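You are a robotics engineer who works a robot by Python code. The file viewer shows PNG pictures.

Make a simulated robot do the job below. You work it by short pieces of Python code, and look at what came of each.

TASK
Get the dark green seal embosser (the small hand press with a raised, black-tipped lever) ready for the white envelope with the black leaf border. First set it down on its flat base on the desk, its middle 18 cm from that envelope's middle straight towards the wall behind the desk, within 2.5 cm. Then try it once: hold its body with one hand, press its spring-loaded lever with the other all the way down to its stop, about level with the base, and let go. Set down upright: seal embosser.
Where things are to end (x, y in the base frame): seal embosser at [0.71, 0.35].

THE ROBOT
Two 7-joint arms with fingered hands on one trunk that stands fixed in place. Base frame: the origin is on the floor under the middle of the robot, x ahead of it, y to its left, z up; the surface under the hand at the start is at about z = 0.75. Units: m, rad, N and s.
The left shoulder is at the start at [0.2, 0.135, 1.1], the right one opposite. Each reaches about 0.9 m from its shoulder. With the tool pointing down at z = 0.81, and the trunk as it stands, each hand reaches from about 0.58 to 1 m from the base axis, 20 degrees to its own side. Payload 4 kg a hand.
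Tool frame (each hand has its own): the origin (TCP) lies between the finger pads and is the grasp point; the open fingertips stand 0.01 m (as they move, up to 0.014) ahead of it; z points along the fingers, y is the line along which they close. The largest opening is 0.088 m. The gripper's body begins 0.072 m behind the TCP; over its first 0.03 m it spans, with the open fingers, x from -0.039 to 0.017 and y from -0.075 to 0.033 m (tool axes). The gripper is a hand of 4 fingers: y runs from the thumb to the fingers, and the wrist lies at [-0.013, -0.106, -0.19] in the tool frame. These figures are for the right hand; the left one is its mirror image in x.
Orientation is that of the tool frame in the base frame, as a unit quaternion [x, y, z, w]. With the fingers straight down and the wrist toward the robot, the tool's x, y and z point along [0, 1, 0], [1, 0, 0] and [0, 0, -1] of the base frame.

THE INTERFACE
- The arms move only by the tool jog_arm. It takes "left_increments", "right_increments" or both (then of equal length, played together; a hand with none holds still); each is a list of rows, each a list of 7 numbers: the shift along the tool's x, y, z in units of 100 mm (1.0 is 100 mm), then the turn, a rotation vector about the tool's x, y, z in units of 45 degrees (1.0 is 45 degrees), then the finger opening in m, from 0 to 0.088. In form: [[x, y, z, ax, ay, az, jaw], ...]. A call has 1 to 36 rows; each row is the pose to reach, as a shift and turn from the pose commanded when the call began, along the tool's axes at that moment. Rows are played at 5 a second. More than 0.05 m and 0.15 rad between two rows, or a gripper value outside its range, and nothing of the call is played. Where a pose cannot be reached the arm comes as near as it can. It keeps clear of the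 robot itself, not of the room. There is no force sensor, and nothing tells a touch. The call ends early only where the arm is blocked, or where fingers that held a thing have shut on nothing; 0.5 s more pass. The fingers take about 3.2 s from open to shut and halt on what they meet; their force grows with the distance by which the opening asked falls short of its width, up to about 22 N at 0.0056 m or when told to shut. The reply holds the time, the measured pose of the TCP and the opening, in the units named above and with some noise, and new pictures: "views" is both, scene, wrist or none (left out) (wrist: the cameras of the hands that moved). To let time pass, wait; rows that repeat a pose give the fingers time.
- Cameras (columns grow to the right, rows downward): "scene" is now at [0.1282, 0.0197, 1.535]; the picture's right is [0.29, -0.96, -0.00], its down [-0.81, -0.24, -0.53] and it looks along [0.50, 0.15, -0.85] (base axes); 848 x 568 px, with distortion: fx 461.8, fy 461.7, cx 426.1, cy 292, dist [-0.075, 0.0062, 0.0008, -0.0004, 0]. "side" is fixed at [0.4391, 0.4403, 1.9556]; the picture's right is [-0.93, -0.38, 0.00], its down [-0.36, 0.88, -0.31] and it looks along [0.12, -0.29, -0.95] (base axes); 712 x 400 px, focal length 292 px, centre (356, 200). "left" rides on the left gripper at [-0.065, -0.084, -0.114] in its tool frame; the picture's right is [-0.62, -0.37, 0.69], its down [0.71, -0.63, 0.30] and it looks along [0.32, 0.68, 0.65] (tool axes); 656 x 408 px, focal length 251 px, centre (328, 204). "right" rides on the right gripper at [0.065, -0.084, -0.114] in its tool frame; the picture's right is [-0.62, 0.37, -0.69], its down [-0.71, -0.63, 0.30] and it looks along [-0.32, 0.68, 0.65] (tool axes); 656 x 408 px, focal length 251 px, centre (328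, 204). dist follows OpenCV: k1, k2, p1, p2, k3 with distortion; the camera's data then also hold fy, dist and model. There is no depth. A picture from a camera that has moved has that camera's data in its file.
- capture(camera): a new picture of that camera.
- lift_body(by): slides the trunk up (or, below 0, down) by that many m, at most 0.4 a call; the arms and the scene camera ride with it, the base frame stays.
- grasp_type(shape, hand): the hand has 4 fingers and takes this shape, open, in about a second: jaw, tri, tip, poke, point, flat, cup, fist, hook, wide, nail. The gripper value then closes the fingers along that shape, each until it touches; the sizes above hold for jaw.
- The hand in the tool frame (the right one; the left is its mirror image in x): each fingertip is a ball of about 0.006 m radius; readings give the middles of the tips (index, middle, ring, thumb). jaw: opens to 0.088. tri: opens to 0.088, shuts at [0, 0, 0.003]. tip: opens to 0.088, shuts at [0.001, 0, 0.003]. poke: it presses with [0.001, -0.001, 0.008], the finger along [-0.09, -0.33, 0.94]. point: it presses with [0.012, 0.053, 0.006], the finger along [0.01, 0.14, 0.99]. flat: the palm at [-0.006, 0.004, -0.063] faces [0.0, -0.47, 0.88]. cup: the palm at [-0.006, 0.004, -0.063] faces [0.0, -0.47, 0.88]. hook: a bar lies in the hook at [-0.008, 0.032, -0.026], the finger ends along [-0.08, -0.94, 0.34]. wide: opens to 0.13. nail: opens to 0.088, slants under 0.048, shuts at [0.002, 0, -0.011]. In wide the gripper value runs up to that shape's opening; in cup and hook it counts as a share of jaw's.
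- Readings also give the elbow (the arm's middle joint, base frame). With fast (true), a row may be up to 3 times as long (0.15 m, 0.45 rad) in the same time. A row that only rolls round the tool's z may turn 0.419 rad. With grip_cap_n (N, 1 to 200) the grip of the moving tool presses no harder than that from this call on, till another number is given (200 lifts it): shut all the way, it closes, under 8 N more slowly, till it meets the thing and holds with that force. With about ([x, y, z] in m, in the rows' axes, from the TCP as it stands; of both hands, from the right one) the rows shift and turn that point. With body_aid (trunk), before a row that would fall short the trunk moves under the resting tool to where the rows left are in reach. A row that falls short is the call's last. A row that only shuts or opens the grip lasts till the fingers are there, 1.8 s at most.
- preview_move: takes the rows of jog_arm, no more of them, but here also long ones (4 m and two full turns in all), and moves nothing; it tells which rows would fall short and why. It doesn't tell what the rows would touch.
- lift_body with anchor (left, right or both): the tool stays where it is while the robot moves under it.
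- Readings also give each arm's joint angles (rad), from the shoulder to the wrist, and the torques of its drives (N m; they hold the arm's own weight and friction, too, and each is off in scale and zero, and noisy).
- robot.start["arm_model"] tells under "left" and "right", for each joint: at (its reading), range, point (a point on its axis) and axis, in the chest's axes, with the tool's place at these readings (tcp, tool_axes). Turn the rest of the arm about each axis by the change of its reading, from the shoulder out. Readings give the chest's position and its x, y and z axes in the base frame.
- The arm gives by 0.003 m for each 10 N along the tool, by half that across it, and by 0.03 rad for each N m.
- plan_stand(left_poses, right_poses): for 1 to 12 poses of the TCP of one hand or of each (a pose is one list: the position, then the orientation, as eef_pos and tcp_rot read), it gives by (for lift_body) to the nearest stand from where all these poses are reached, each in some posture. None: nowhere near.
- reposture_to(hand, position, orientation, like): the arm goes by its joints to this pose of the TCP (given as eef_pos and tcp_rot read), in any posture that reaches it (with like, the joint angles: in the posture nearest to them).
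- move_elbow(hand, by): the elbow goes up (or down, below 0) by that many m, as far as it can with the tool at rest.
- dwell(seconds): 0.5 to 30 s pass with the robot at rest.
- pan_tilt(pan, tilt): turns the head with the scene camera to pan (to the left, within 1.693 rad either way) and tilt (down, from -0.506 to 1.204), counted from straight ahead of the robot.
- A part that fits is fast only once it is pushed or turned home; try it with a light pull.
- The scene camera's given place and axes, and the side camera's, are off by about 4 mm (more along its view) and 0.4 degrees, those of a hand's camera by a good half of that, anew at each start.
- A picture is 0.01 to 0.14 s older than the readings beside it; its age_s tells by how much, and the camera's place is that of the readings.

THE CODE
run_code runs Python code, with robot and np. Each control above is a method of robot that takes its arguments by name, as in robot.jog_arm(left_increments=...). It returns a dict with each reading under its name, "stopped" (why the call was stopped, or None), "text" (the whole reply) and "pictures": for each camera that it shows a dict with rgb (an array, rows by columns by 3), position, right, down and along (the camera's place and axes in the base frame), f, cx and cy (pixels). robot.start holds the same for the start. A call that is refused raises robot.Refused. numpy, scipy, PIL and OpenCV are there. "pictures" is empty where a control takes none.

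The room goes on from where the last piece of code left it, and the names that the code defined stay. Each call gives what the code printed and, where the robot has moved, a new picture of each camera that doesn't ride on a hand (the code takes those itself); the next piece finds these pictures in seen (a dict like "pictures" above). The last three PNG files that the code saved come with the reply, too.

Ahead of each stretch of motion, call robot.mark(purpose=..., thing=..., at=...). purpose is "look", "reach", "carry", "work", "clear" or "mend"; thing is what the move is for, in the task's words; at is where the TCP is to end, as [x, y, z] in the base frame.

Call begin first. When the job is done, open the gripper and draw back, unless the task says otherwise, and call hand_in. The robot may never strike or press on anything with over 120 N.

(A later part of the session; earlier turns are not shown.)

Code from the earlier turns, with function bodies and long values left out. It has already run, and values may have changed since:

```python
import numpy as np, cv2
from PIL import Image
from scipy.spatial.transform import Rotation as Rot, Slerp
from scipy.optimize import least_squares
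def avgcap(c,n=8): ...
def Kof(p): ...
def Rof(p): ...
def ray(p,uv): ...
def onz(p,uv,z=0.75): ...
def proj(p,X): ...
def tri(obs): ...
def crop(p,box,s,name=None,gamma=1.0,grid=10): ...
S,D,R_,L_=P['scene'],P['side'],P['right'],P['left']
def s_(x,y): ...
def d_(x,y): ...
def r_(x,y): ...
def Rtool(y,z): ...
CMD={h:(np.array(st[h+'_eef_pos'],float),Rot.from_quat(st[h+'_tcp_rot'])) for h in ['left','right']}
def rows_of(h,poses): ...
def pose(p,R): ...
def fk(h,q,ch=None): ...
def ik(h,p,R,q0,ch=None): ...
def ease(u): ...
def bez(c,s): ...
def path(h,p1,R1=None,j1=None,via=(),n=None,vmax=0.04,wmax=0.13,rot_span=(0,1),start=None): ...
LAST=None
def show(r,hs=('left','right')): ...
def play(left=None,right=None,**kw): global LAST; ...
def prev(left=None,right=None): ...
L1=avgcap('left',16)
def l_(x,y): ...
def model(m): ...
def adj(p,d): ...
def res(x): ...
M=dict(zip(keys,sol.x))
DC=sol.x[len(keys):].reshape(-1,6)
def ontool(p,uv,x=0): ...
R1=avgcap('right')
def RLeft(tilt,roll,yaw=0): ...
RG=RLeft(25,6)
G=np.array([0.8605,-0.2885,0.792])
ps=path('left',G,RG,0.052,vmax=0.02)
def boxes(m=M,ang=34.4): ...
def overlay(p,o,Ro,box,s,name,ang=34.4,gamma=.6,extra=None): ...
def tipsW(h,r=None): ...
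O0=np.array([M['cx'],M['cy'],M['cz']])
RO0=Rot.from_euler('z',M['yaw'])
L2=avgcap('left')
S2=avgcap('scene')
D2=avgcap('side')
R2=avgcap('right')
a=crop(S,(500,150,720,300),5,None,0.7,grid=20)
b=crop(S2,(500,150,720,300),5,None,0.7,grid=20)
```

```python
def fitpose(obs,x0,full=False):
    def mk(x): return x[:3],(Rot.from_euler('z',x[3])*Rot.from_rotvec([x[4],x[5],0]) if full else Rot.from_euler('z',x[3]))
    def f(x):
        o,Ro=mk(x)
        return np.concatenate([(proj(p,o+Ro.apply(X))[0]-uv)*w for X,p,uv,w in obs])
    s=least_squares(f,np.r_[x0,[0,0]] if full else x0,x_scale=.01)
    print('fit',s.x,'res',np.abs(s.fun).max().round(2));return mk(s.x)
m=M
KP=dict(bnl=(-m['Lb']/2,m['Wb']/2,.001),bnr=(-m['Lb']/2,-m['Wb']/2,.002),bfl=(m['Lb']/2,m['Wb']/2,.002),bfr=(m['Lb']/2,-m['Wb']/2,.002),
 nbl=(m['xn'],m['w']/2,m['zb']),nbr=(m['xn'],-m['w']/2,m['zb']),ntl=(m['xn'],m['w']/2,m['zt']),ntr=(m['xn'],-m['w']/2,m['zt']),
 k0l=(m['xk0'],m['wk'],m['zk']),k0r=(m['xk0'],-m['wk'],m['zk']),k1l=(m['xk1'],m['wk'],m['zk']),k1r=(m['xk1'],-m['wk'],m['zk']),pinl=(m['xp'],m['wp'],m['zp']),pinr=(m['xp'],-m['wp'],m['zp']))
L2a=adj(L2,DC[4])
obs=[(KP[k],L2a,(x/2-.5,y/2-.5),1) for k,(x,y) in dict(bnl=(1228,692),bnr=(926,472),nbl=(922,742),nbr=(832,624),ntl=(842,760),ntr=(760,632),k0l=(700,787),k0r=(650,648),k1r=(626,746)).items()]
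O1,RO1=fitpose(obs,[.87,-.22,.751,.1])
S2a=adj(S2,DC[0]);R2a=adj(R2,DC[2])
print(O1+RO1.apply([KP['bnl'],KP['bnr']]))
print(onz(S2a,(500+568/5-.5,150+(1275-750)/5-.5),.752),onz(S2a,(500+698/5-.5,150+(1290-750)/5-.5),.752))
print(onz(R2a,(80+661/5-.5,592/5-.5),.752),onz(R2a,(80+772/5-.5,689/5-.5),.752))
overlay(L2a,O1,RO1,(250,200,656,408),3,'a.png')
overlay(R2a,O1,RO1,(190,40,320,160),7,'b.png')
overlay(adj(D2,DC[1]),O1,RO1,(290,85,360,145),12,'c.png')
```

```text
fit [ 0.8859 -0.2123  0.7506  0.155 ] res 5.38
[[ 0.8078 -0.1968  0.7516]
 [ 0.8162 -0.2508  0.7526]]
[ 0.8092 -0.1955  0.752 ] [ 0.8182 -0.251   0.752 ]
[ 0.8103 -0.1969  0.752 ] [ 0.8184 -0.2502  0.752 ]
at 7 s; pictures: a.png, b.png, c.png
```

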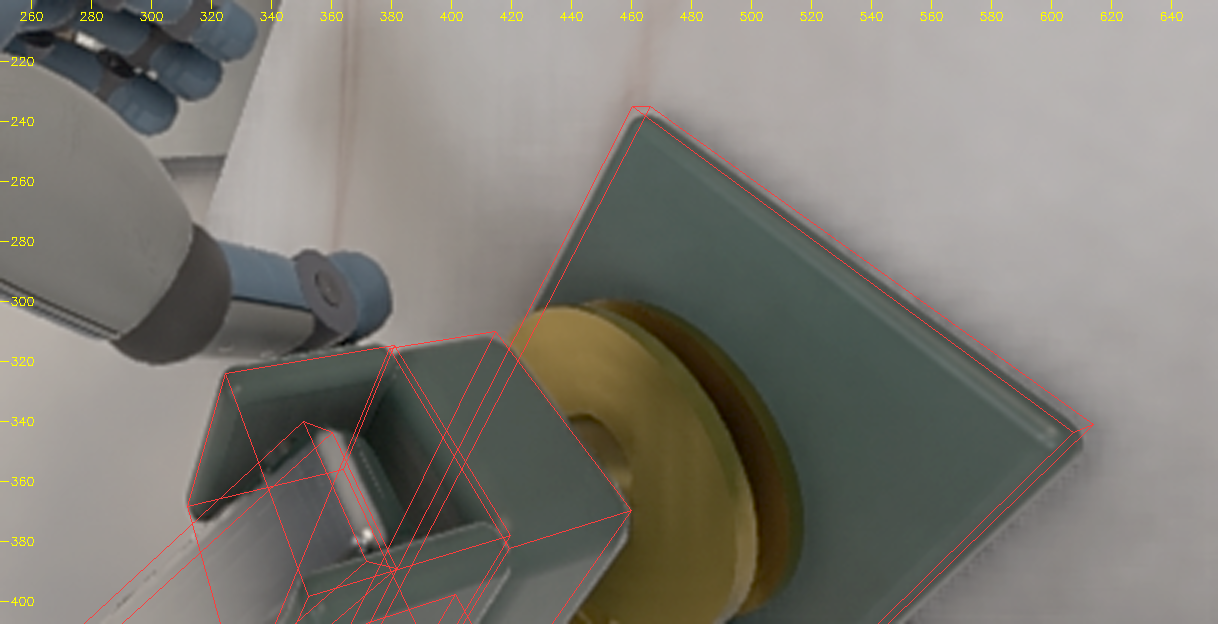

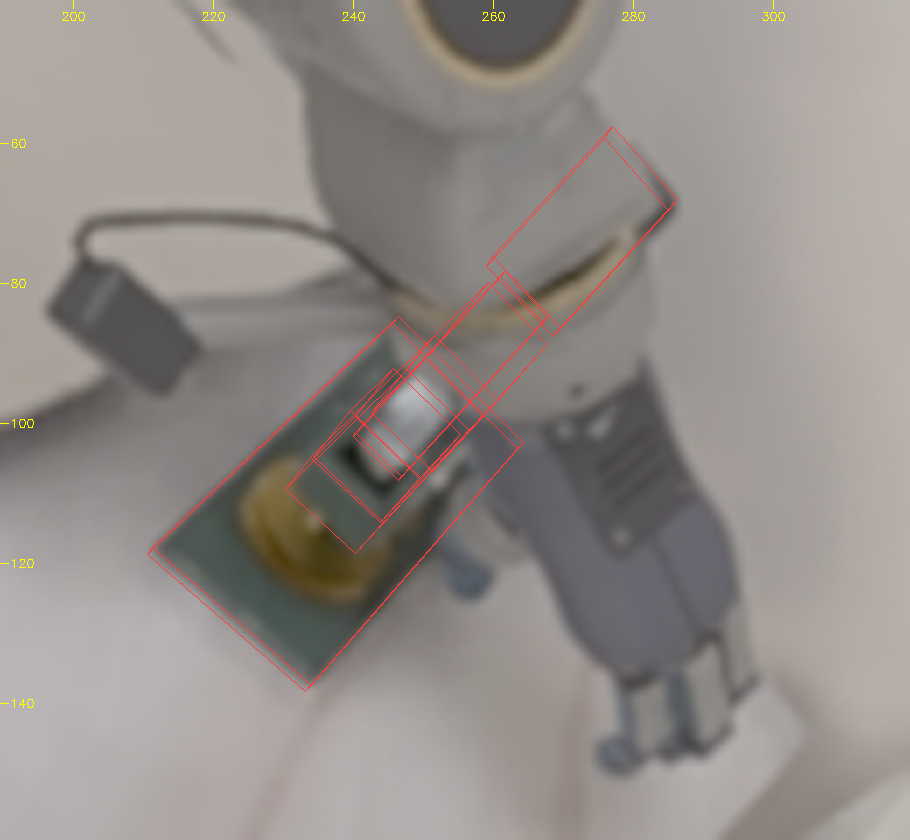

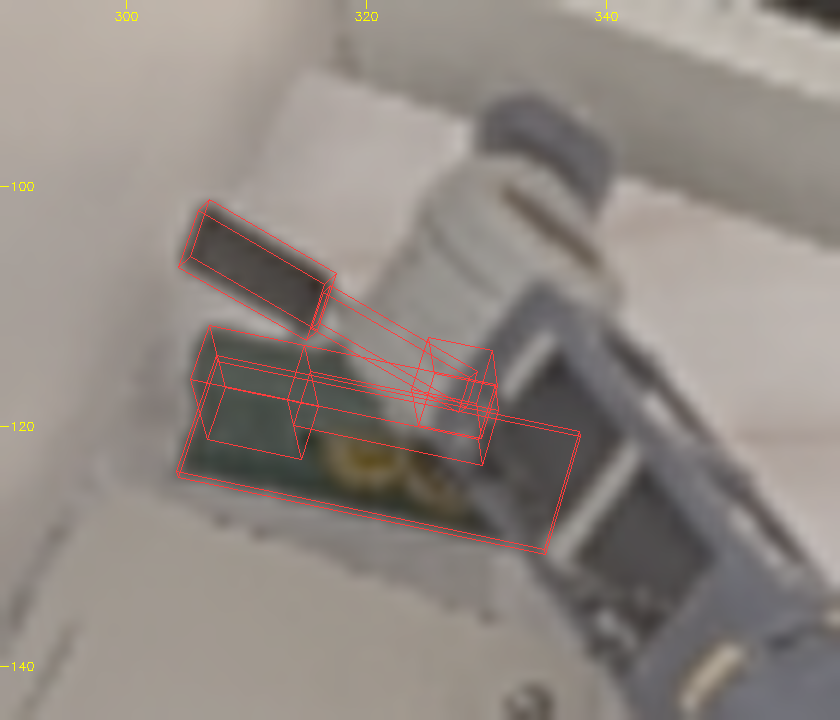

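```python
def hand_spheres(h,jaw):
    sx=1 if h=='left' else -1; y=jaw/2+.006;Sp=[]
    def seg(a,b,r0,r1=None,n=5):
        r1=r0 if r1 is None else r1
        for s in np.linspace(0,1,n): Sp.append([*(np.array(a)*(1-s)+np.array(b)*s),r0*(1-s)+r1*s])
    seg((0,-.015,-.072),(0,-.021,-.053),.014);seg((0,-.021,-.053),(0,-.037,-.038),.014,.01)
    mid=(0,-(y+.037)/2-.004,-.014);seg((0,-.037,-.038),mid,.009,.008);seg(mid,(0,-y,.002),.008,.0065)
    for x,z in [(-.005,.003),(.009,.003),(.023,0)]:
        xb=x*1.4-.003;seg((xb,.018,-.06),(x,y/2+.025,-.028),.009,.008);seg((x,y/2+.025,-.028),(x,y,z),.008,.0065)
    for x in (-.006,.01,.025): seg((x,.014,-.073),(x,-.035,-.103),.014)
    seg((.013,-.055,-.122),(.013,-.106,-.19),.034,.045)
    seg((-.065,-.084,-.114),(-.07,-.095,-.125),.018);seg((-.07,-.09,-.12),(0,-.07,-.135),.008)
    Sp=np.array(Sp);Sp[:,0]*=sx;return Sp
def clearance(h,p,R,jaw,o,Ro,ang=34.4,detail=False):
    Sp=hand_spheres(h,jaw);X=Ro.inv().apply(p+R.apply(Sp[:,:3])-o);out=[]
    for b in boxes(M,ang):
        c=b.mean(0);ax=np.array([b[4]-b[0],b[2]-b[0],b[1]-b[0]]);hl=np.linalg.norm(ax,axis=1)/2;ax=ax/(2*hl[:,None])
        q=np.abs((X-c)@ax.T)-hl;d=np.linalg.norm(np.maximum(q,0),axis=1)+np.minimum(q.max(1),0)-Sp[:,3]
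        out.append(d.min())
    return np.array(out) if detail else min(out)
print('now',clearance('left',*CMD['left'],.052,O1,RO1,detail=True))
print('old approach vs old pose',[round(clearance('left',*q,O0,RO0),4) for q in ps])
yaw1=np.degrees(RO1.as_rotvec()[2])
O1=O1+[0.001,0,0]
for tl in (25,28,31):
    RG=RLeft(tl,5,yaw1);G=O1+RO1.apply([.002,0,.0415])
    print(tl,ik('left',G,RG,np.array(LAST['left_joint angles']))[0],clearance('left',G,RG,.026,O1,RO1,detail=True))
RG=RLeft(28,5,yaw1);G=O1+RO1.apply([.002,0,.0415])
pre=G-0.088*RG.apply([0,0,1])
p0=CMD['left'][0]
ps1=path('left',pre,RG,.06,via=[p0+[-.015,-.015,.075],pre+[0,-.05,.012]],vmax=.025,rot_span=(.3,1))
print(len(ps1),[round(clearance('left',*q,O1,RO1),4) for q in ps1])
ps2=path('left',G,RG,.052,vmax=.02,start=ps1[-1]);print([round(clearance('left',*q,O1,RO1),4) for q in ps2])
prev(left=ps1+ps2)
```

```text
now [0.0286 0.0112 0.0572 0.0071 0.0131 0.0519]
old approach vs old pose [np.float64(0.0432), np.float64(0.0346), np.float64(0.025), np.float64(0.0182), np.float64(0.0165), np.float64(0.012), np.float64(0.0025), np.float64(-0.001)]
25 [-0.0876  1.6267  1.0525  0.6845 -0.719   0.4344 -1.2187] [ 0.0277 -0.0001  0.0033  0.0051  0.0028 -0.0017]
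28 [-0.0759  1.595   0.9828  0.7617 -0.7161  0.3399 -1.1916] [ 0.0275 -0.0001  0.0042  0.0043  0.004   0.0005]
31 [-0.0763  1.5607  0.9021  0.8262 -0.69    0.2454 -1.1785] [ 0.0273 -0.0001  0.0052  0.0034  0.0051  0.0031]
9 [np.float64(0.0085), np.float64(0.0125), np.float64(0.0176), np.float64(0.0252), np.float64(0.0335), np.float64(0.0381), np.float64(0.0403), np.float64(0.0435), np.float64(0.0403)]
[np.float64(0.0359), np.float64(0.0254), np.float64(0.0149), np.float64(0.0131), np.float64(0.0124), np.float64(0.0048), np.float64(0.0016)]
every row is in reach
left fingertips at the last pose, as now bent (base frame): [[0.89, -0.245, 0.789], [0.902, -0.243, 0.796], [0.913, -0.241, 0.805], [0.887, -0.179, 0.787]]
at 7 s; pictures: scene, side
```

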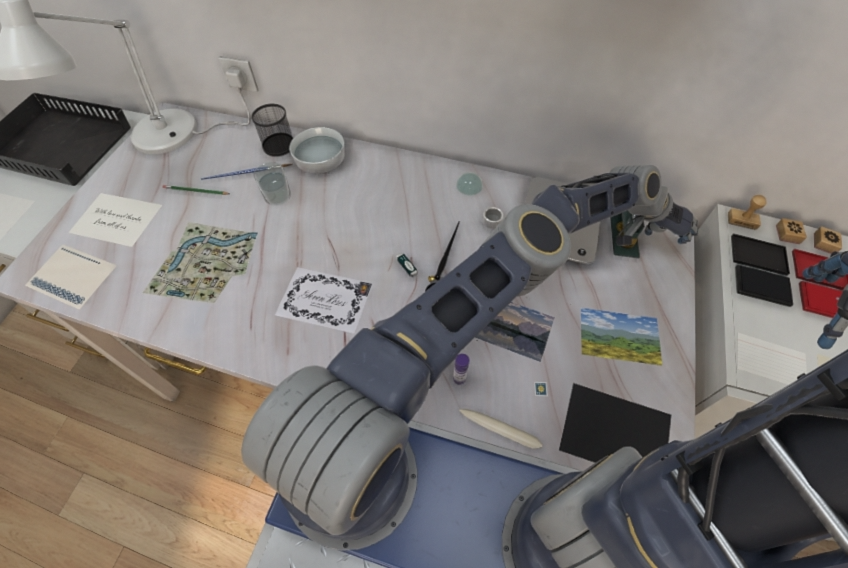

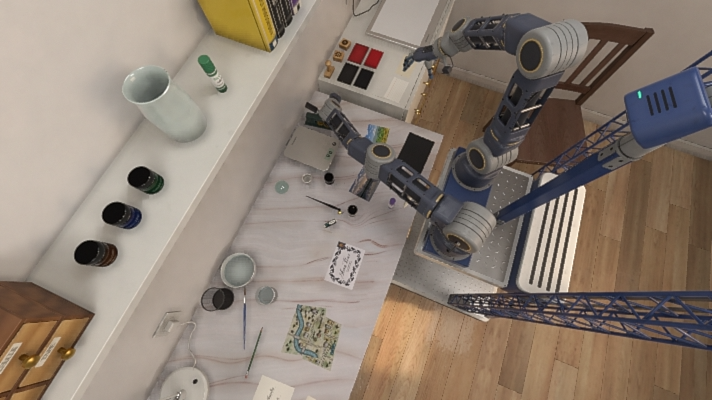

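```python
RG=RLeft(30,5,yaw1);G=O1+RO1.apply([.001,0,.0425])
pre=G-0.08*RG.apply([0,0,1])
ps1=path('left',pre,RG,.06,via=[p0+[-.015,-.015,.07],pre+[0,-.05,.015]],vmax=.018,rot_span=(.3,1))
print(len(ps1),np.round([clearance('left',*q,O1,RO1) for q in ps1],4))
robot.mark(purpose='mend',thing='seal embosser',at=list(map(float,pre)))
r=play(left=ps1)
L3=avgcap('left')
overlay(adj(L3,DC[4]),O1,RO1,(250,130,560,400),4,'a.png',extra=tipsW('left'))
```

```text
12 [0.0077 0.0109 0.0133 0.0167 0.0223 0.026  0.0314 0.0333 0.0342 0.0369
 0.0368 0.035 ]
t 10.0 stopped None
left pos [0.8489, -0.2125, 0.8609] err [ 0.0015 -0.0011 -0.0012] roterr [ 0.0002  0.0001 -0.0009] w 0.0587
  tips [[-0.0059, 0.0351, 0.0028], [0.0091, 0.0347, 0.003], [0.0231, 0.0362, -0.0001], [0.0001, -0.0355, 0.0025]] 
  q [-0.038, 1.272, 0.742, 1.197, -0.759, 0.12, -0.846] tau [-0.16, -20.71, 5.06, -3.38, -0.01, -0.76, 0.02] elbow [0.5495, 0.0979, 1.179]
at 10 s; pictures: scene, side, a.png
```

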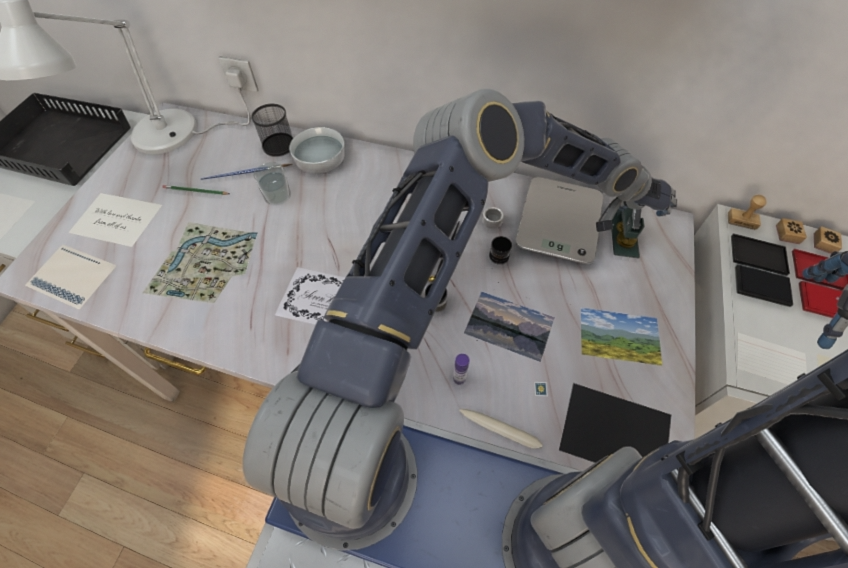

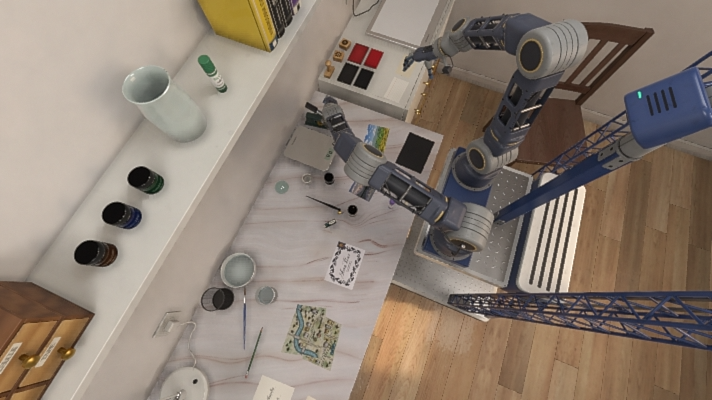

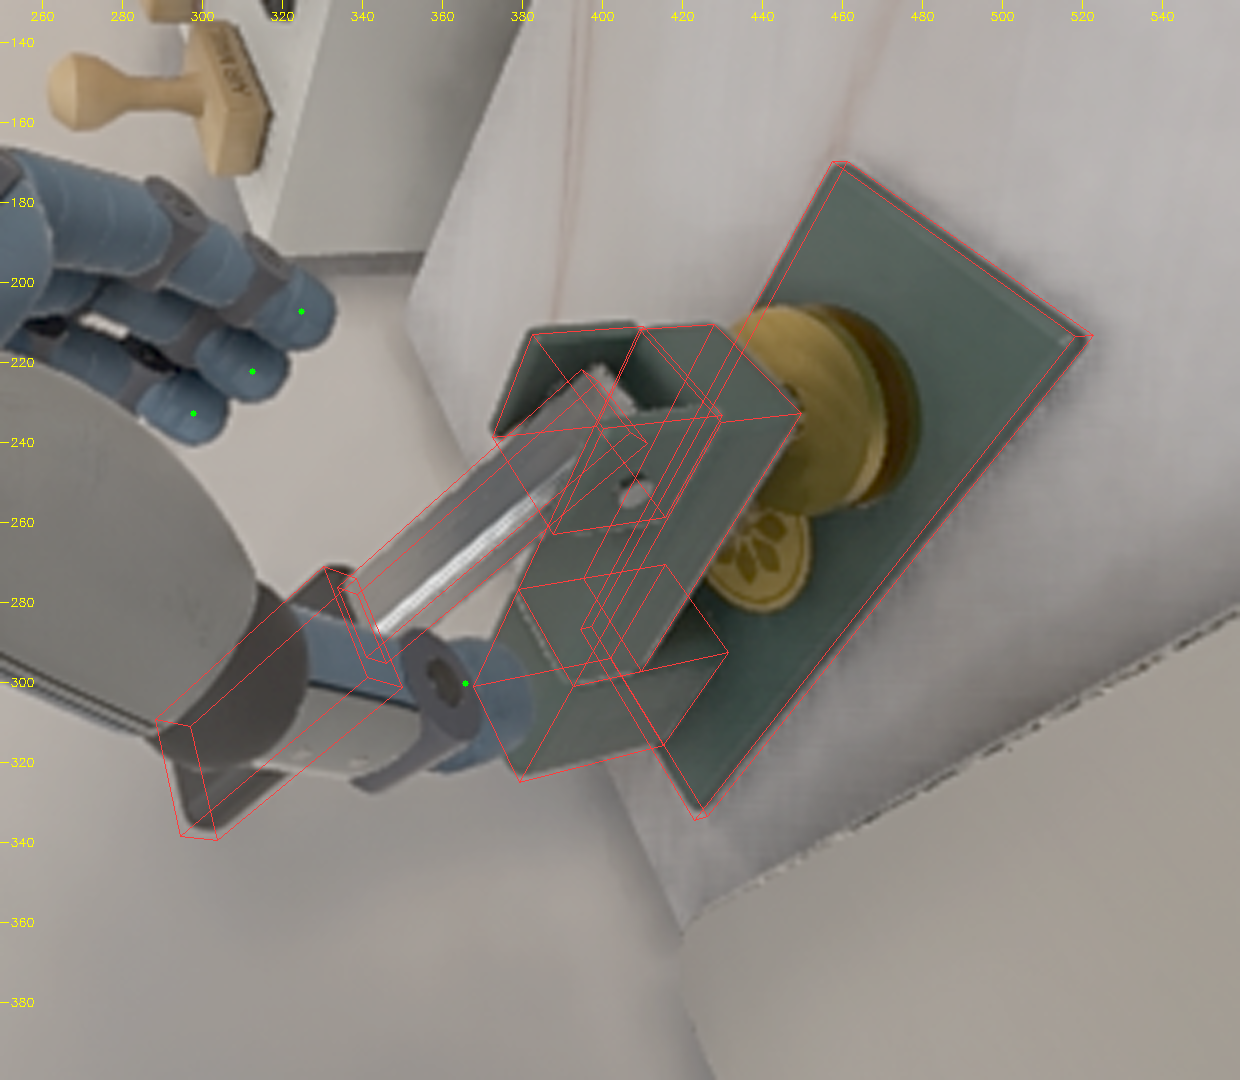

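```python
G=G+[0,0.0005,0]
ps=path('left',G,RG,.048,vmax=.014)
robot.mark(purpose='reach',thing='seal embosser',at=list(map(float,G)))
r=play(left=ps)
L4=avgcap('left')
overlay(adj(L4,DC[4]),O1,RO1,(210,100,530,370),4,'a.png',extra=tipsW('left'))
print(RO1.inv().apply(tipsW('left')-O1))
```

```text
t 12.2 stopped None
left pos [0.8883, -0.2113, 0.7915] err [ 0.0004  0.0003 -0.0016] roterr [ 0.0006  0.002  -0.0028] w 0.0488
  tips [[-0.0057, 0.0304, 0.0034], [0.0092, 0.0292, 0.0024], [0.0233, 0.0312, -0.0003], [0.0005, -0.031, 0.0021]] 
  q [-0.056, 1.574, 0.962, 0.833, -0.801, 0.278, -1.11] tau [-0.7, -21.46, 5.0, -2.61, 0.09, -0.62, 0.04] elbow [0.5579, 0.0835, 1.0797]
[[-0.0031 -0.0298  0.0374]
 [ 0.0094 -0.0286  0.0456]
 [ 0.0202 -0.0304  0.0551]
 [ 0.0045  0.0314  0.037 ]]
at 12 s; pictures: scene, side, a.png
```

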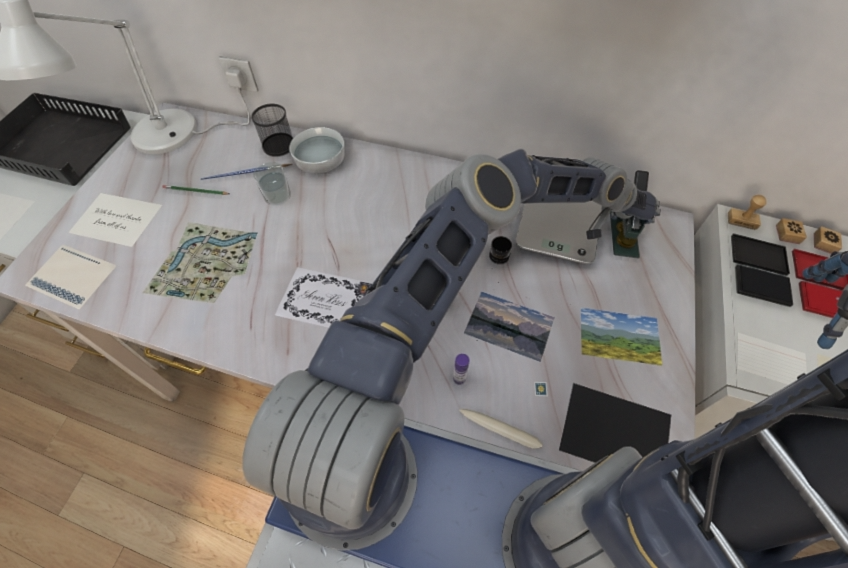

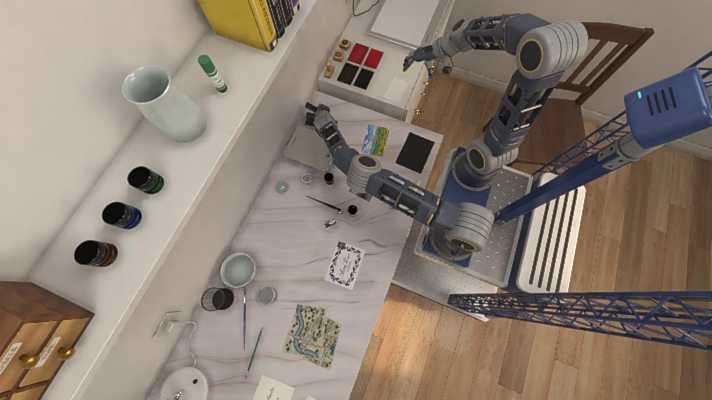

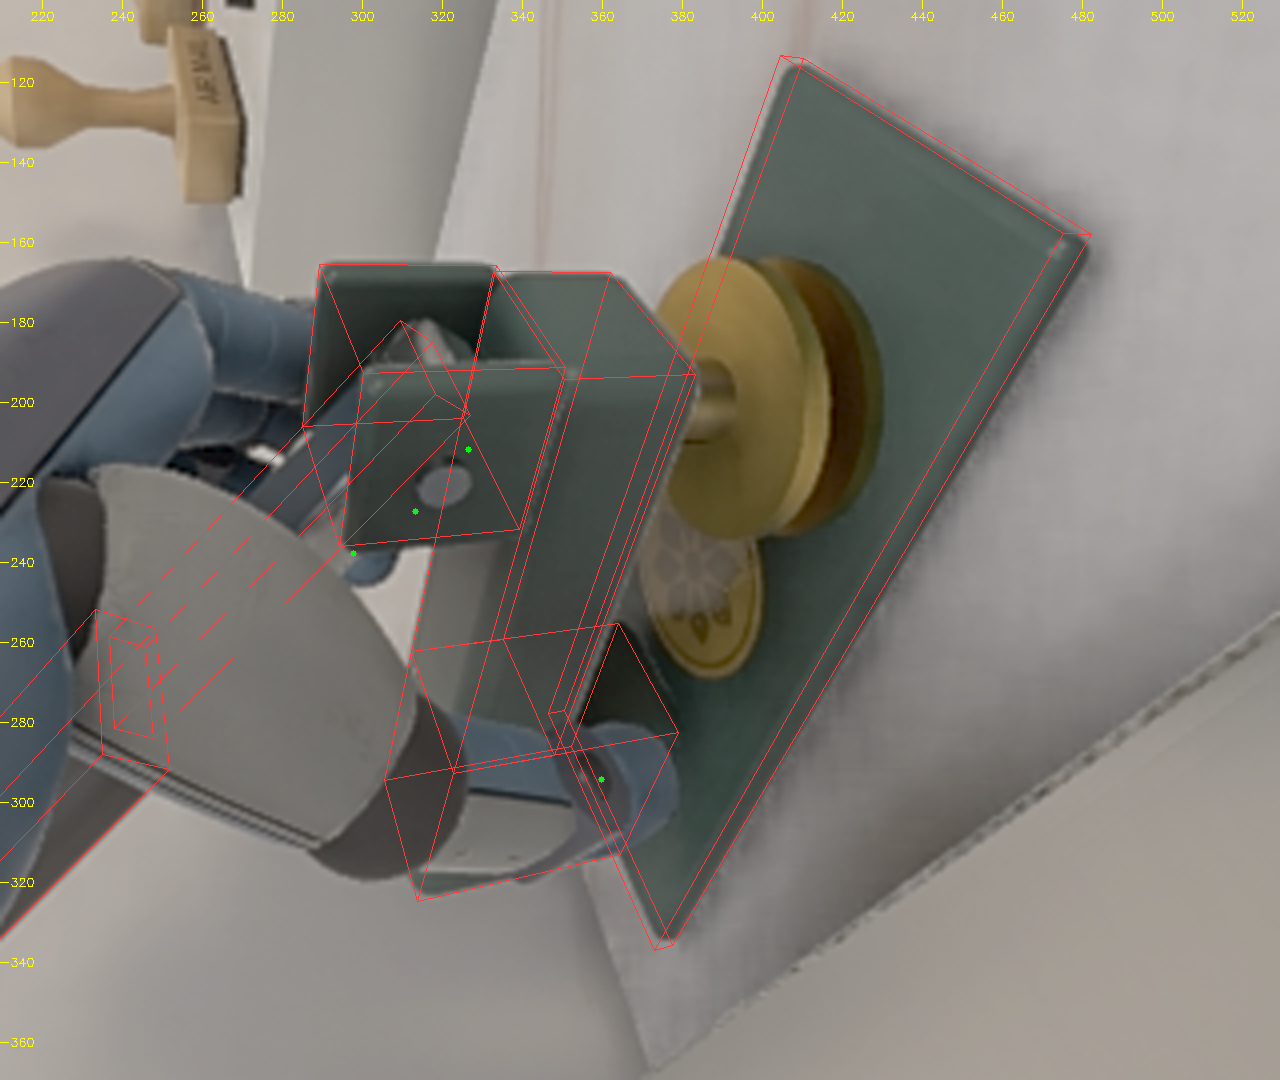

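```python
r=play(left=[(G,RG,0.0)])
L5=avgcap('left')
overlay(adj(L5,DC[4]),O1,RO1,(210,100,530,370),4,'a.png',extra=tipsW('left'))
print(RO1.inv().apply(tipsW('left')-O1))
```

```text
t 14.1 stopped None
left pos [0.8882, -0.2117, 0.7917] err [ 0.0003 -0.0001 -0.0014] roterr [ 0.0027  0.0002 -0.0023] w 0.0206
  tips [[-0.0051, 0.0166, 0.0027], [0.0092, 0.0172, 0.0028], [0.0223, 0.0166, 0.0005], [-0.0005, -0.0189, 0.0021]] 
  q [-0.058, 1.574, 0.962, 0.833, -0.801, 0.279, -1.112] tau [0.34, -21.5, 4.54, -2.46, 0.06, -0.33, 0.08] elbow [0.5579, 0.0835, 1.0797]
[[-0.0024 -0.0164  0.0374]
 [ 0.01   -0.0171  0.0445]
 [ 0.0202 -0.0163  0.053 ]
 [ 0.0029  0.019   0.0376]]
at 14 s; pictures: scene, side, a.png
```

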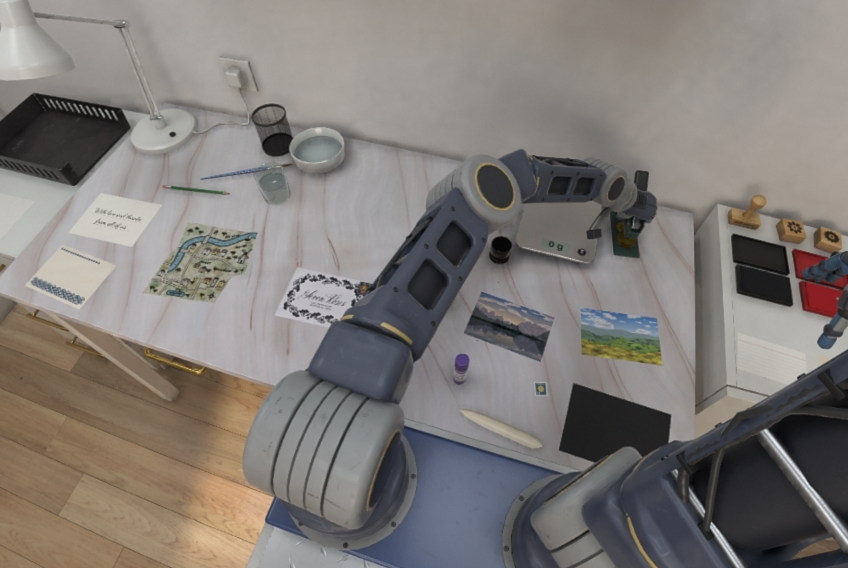

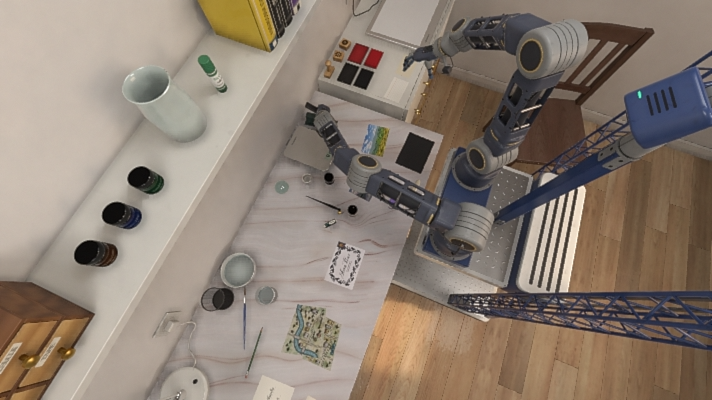

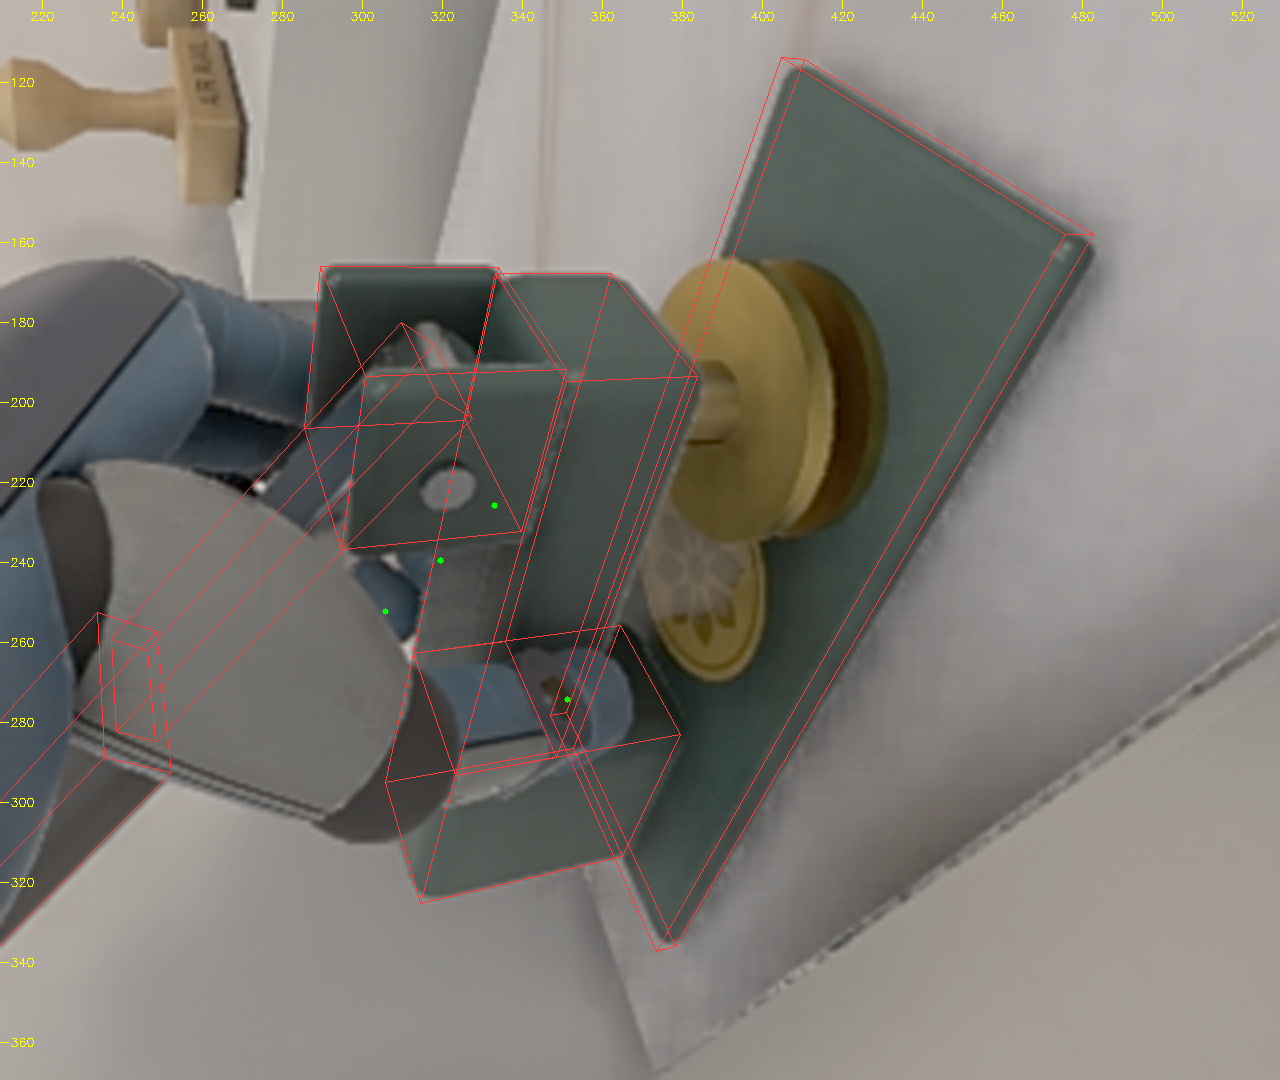

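```python
GOAL=np.array([0.708,0.350,0.7506])
robot.mark(purpose='carry',thing='seal embosser',at=[0.709,0.350,0.792])
r5=LAST
r=play(left=path('left',G+[-.004,0,.035],vmax=.011))
L6=avgcap('left')
def TCP(r,h): return np.array(r[h+'_eef_pos']),Rot.from_quat(r[h+'_tcp_rot'])
p5,R5=TCP(r5,'left');oin=R5.inv().apply(O1-p5);Rin=R5.inv()*RO1
p6,R6=TCP(r,'left')
overlay(adj(L6,DC[4]),p6+R6.apply(oin),R6*Rin,(210,100,530,370),4,'a.png',extra=tipsW('left'))
```

```text
t 15.6 stopped None
left pos [0.8848, -0.2109, 0.826] err [ 0.0009  0.0007 -0.0021] roterr [ 0.0001  0.002  -0.0009] w 0.0197
  tips [[-0.0051, 0.0166, 0.0027], [0.0093, 0.0165, 0.0027], [0.0236, 0.0143, 0.0001], [-0.002, -0.0179, 0.0025]] 
  q [-0.04, 1.477, 0.915, 0.925, -0.787, 0.269, -1.035] tau [0.01, -27.29, 7.32, -4.29, 0.08, -1.79, 0.02] elbow [0.5572, 0.0923, 1.1125]
at 16 s; pictures: scene, side, a.png
```

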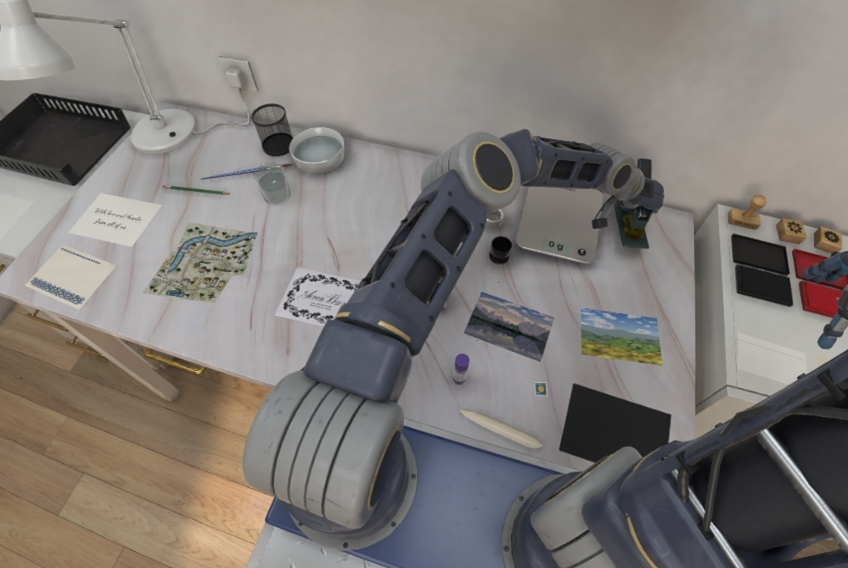

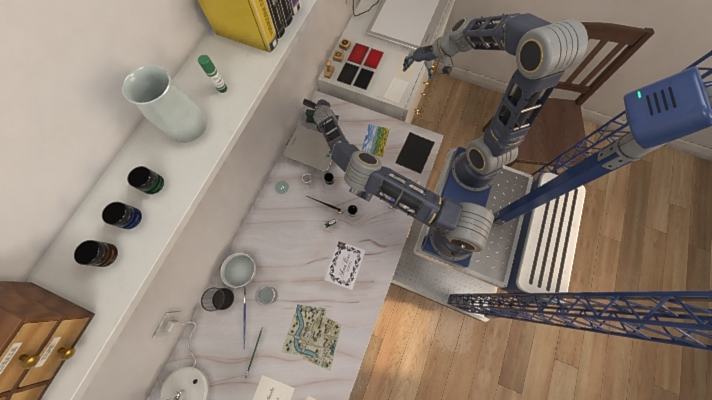

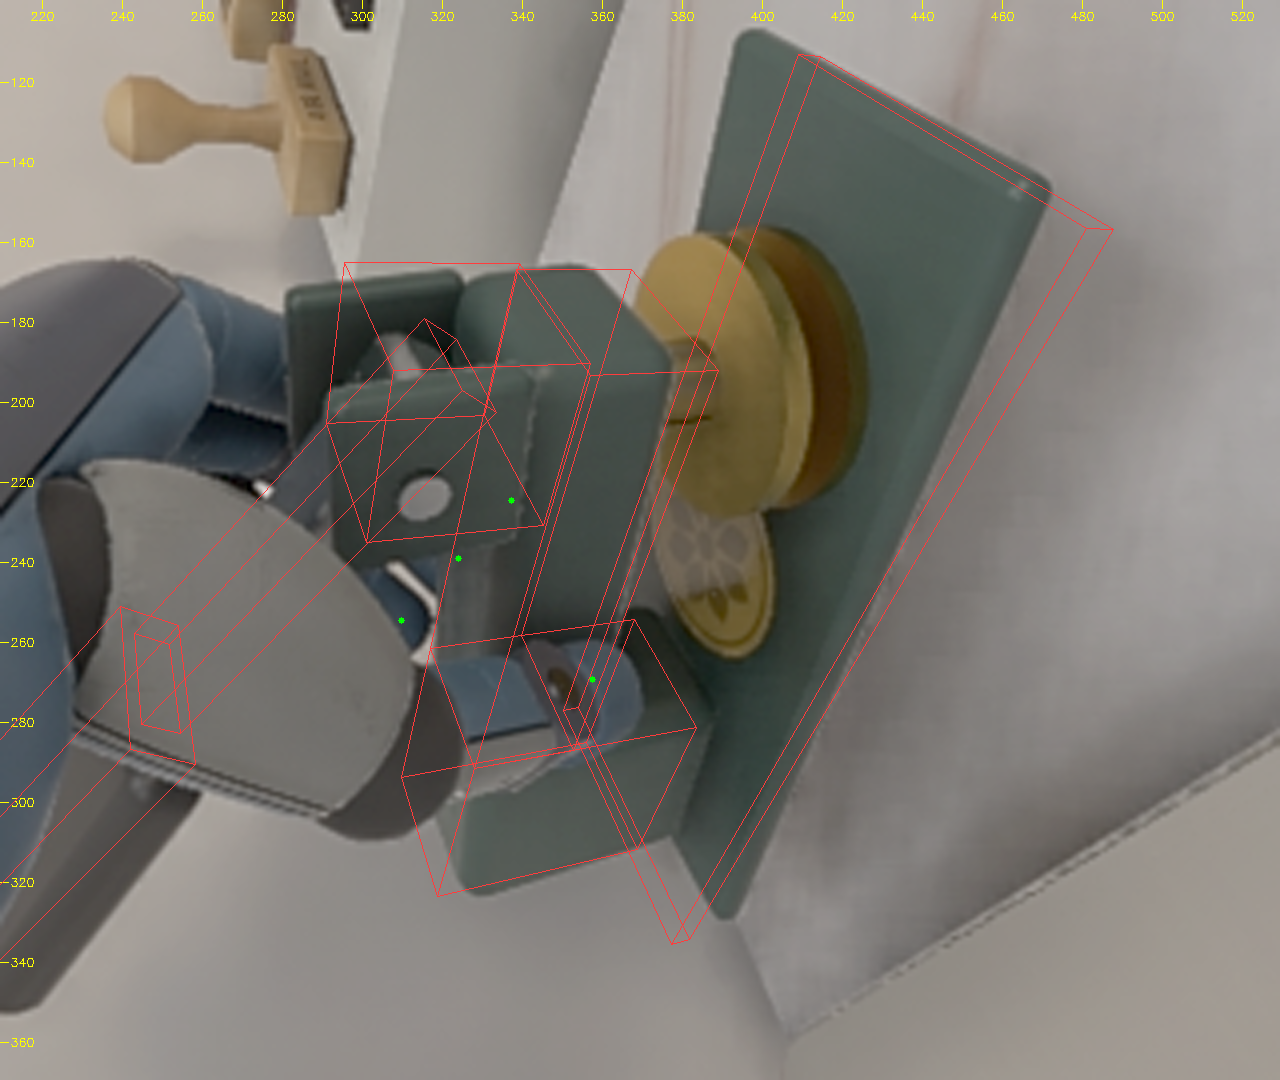

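```python
def cam_in_tool(p,r,h):
    pt,Rt=TCP(r,h);q=dict(p);q['position']=Rt.inv().apply(p['position']-pt)
    for k in ('right','down','along'): q[k]=Rt.inv().apply(p[k])
    return q
print(cam_in_tool(L5,r5,'left')['position'],cam_in_tool(L6,r,'left')['position'])
def Ltool(p):
    q=cam_in_tool(L5,r5,'left');q['position']=np.array([-.065,-.084,-.114]);q=adj(q,DC[4]*0.8);q['rgb']=p['rgb'];return q
def px4(d): return {k:(210+x/4-.5,100+y/4-.5) for k,(x,y) in d.items()}
KP['cftl']=(m['xe'],m['w']/2,m['zt']);KP['cfbl']=(m['xe'],m['w']/2,m['tb']);KP['cnbl']=(m['xc'],m['w']/2,m['tb'])
o5=px4(dict(bnl=(1099,247),bnr=(798,60),bfl=(668,950),nbl=(703,378),nbr=(612,272),k0l=(368,372),k0r=(322,265),k1l=(345,552),pinl=(448,489),cftl=(418,902),cfbl=(622,855)))
o6=px4(dict(bnl=(1056,183),bnr=(744,22),bfl=(726,927),nbl=(676,353),nbr=(585,262),k0l=(330,390),k0r=(287,287),k1l=(335,565),pinl=(425,498),cftl=(470,900),cfbl=(675,838)))
i5=fitpose([(KP[k],Ltool(L5),uv,1) for k,uv in o5.items()],[0,0,0,0],True) if False else None
def fit6(obs,o,Ro):
    def f(x): return np.concatenate([proj(p,o+x[:3]+(Ro*Rot.from_rotvec(x[3:])).apply(X))[0]-uv for X,p,uv in obs])
    s=least_squares(f,np.zeros(6),x_scale=.01);print('fit6',s.x[:3],np.degrees(s.x[3:]),np.abs(s.fun).max().round(1))
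    return o+s.x[:3],Ro*Rot.from_rotvec(s.x[3:])
i5=fit6([(KP[k],Ltool(L5),uv) for k,uv in o5.items()],oin,Rin)
i6=fit6([(KP[k],Ltool(L6),uv) for k,uv in o6.items()],*i5)
for i,rr in ((i5,r5),(i6,r)): print(i[1].inv().apply(np.array(rr['left_fingertips'])-i[0]))
import time; time.sleep(1.0)
rr=robot.capture(camera='left');print(rr['text'][:300])
L7=avgcap('left')
d=np.abs(L7['rgb'].astype(int)-L6['rgb']).sum(2);print(d[100:370,210:530].max(),(d[100:370,210:530]>30).sum())
```

```text
[-0.0646 -0.0828 -0.1127] [-0.0628 -0.083  -0.1152]
fit6 [-0.     -0.001  -0.0015] [-0.0657 -0.2838 -0.496 ] 1.7
fit6 [-0.005   0.0013 -0.0013] [-1.3551  6.365   1.9335] 2.0
[[-0.0014 -0.0176  0.0362]
 [ 0.0111 -0.0181  0.0432]
 [ 0.0213 -0.0173  0.0517]
 [ 0.0036  0.0179  0.0364]]
[[-0.0011 -0.0173  0.0372]
 [ 0.0105 -0.0177  0.0457]
 [ 0.0207 -0.0159  0.0561]
 [ 0.0039  0.017   0.0378]]
taken
16 0
at 16 s; pictures: none, as the robot has not moved
```

```python
def tcp_for(o,Ro,i):
    R=Ro*i[1].inv();return o-R.apply(i[0]),R
RO2=Rot.from_euler('z',0,degrees=True)
PL,RPL=tcp_for(GOAL,RO2,i6);print(PL,RPL.as_matrix())
print('base z when it stood, by the same measure',(p5+R5.apply(i5[0])))
p0=CMD['left'][0];above=PL+[0,0,.02]
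ps=path('left',above,RPL,0.0,via=[p0+[-.01,0,.10],[.81,.0,.90],above+[0,-.02,.11]],n=34,rot_span=(0,.7))
base=boxes()[0]
for q in ps[::3]:
    B=q[0]+q[1].apply(i6[0]+i6[1].apply(base));print(q[0],'minz',B[:,2].min().round(3),'maxy',B[:,1].max().round(3),'maxx',B[:,0].max().round(3))
if prev(left=ps):
    robot.mark(purpose='carry',thing='seal embosser',at=list(map(float,PL)))
    r=play(left=ps);r8=r
    L8=avgcap('left')
    overlay(Ltool(L8),*i6,(210,100,530,370),4,'a.png',extra=np.array(r['left_fingertips']))
```

```text
[0.7107 0.3493 0.7923] [[ 0.8075 -0.0769  0.5849]
 [-0.0375 -0.9962 -0.0791]
 [ 0.5887  0.042  -0.8073]]
base z when it stood, by the same measure [ 0.886  -0.2113  0.7518]
[ 0.8837 -0.2116  0.8297] minz 0.78 maxy -0.173 maxx 0.955
[ 0.8798 -0.2061  0.8516] minz 0.802 maxy -0.168 maxx 0.951
[ 0.8666 -0.1725  0.8792] minz 0.831 maxy -0.136 maxx 0.938
[ 0.8469 -0.1139  0.8947] minz 0.848 maxy -0.079 maxx 0.919
[ 0.824  -0.0414  0.9016] minz 0.856 maxy -0.008 maxx 0.896
[0.7994 0.0384 0.9026] minz 0.859 maxy 0.069 maxx 0.872
[0.7749 0.12   0.8989] minz 0.856 maxy 0.149 maxx 0.847
[0.7518 0.1979 0.8903] minz 0.848 maxy 0.226 maxx 0.824
[0.732  0.2664 0.8756] minz 0.834 maxy 0.294 maxx 0.804
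[0.7177 0.3184 0.8532] minz 0.812 maxy 0.346 maxx 0.79
[0.7113 0.3448 0.8257] minz 0.784 maxy 0.373 maxx 0.783
[0.7107 0.3493 0.8123] minz 0.771 maxy 0.377 maxx 0.783
every row is in reach
left fingertips at the last pose, as now bent (base frame): [[0.708, 0.332, 0.807], [0.72, 0.332, 0.815], [0.729, 0.334, 0.826], [0.713, 0.367, 0.808]]
t 23.3 stopped None
left pos [0.7105, 0.3487, 0.8119] err [-0.0002 -0.0006 -0.0004] roterr [ 0.0003 -0.0005 -0.0018] w 0.0183
  tips [[-0.0053, 0.0164, 0.0042], [0.0093, 0.0165, 0.0027], [0.0236, 0.0143, 0.0001], [-0.0001, -0.0176, 0.0025]] 
  q [1.377, 1.705, 1.367, 1.497, -0.82, 0.887, -2.119] tau [-0.41, -19.75, 11.16, 1.44, 1.08, -0.73, -0.05] elbow [0.3037, 0.4765, 1.0407]
at 23 s; pictures: scene, side, a.png
```

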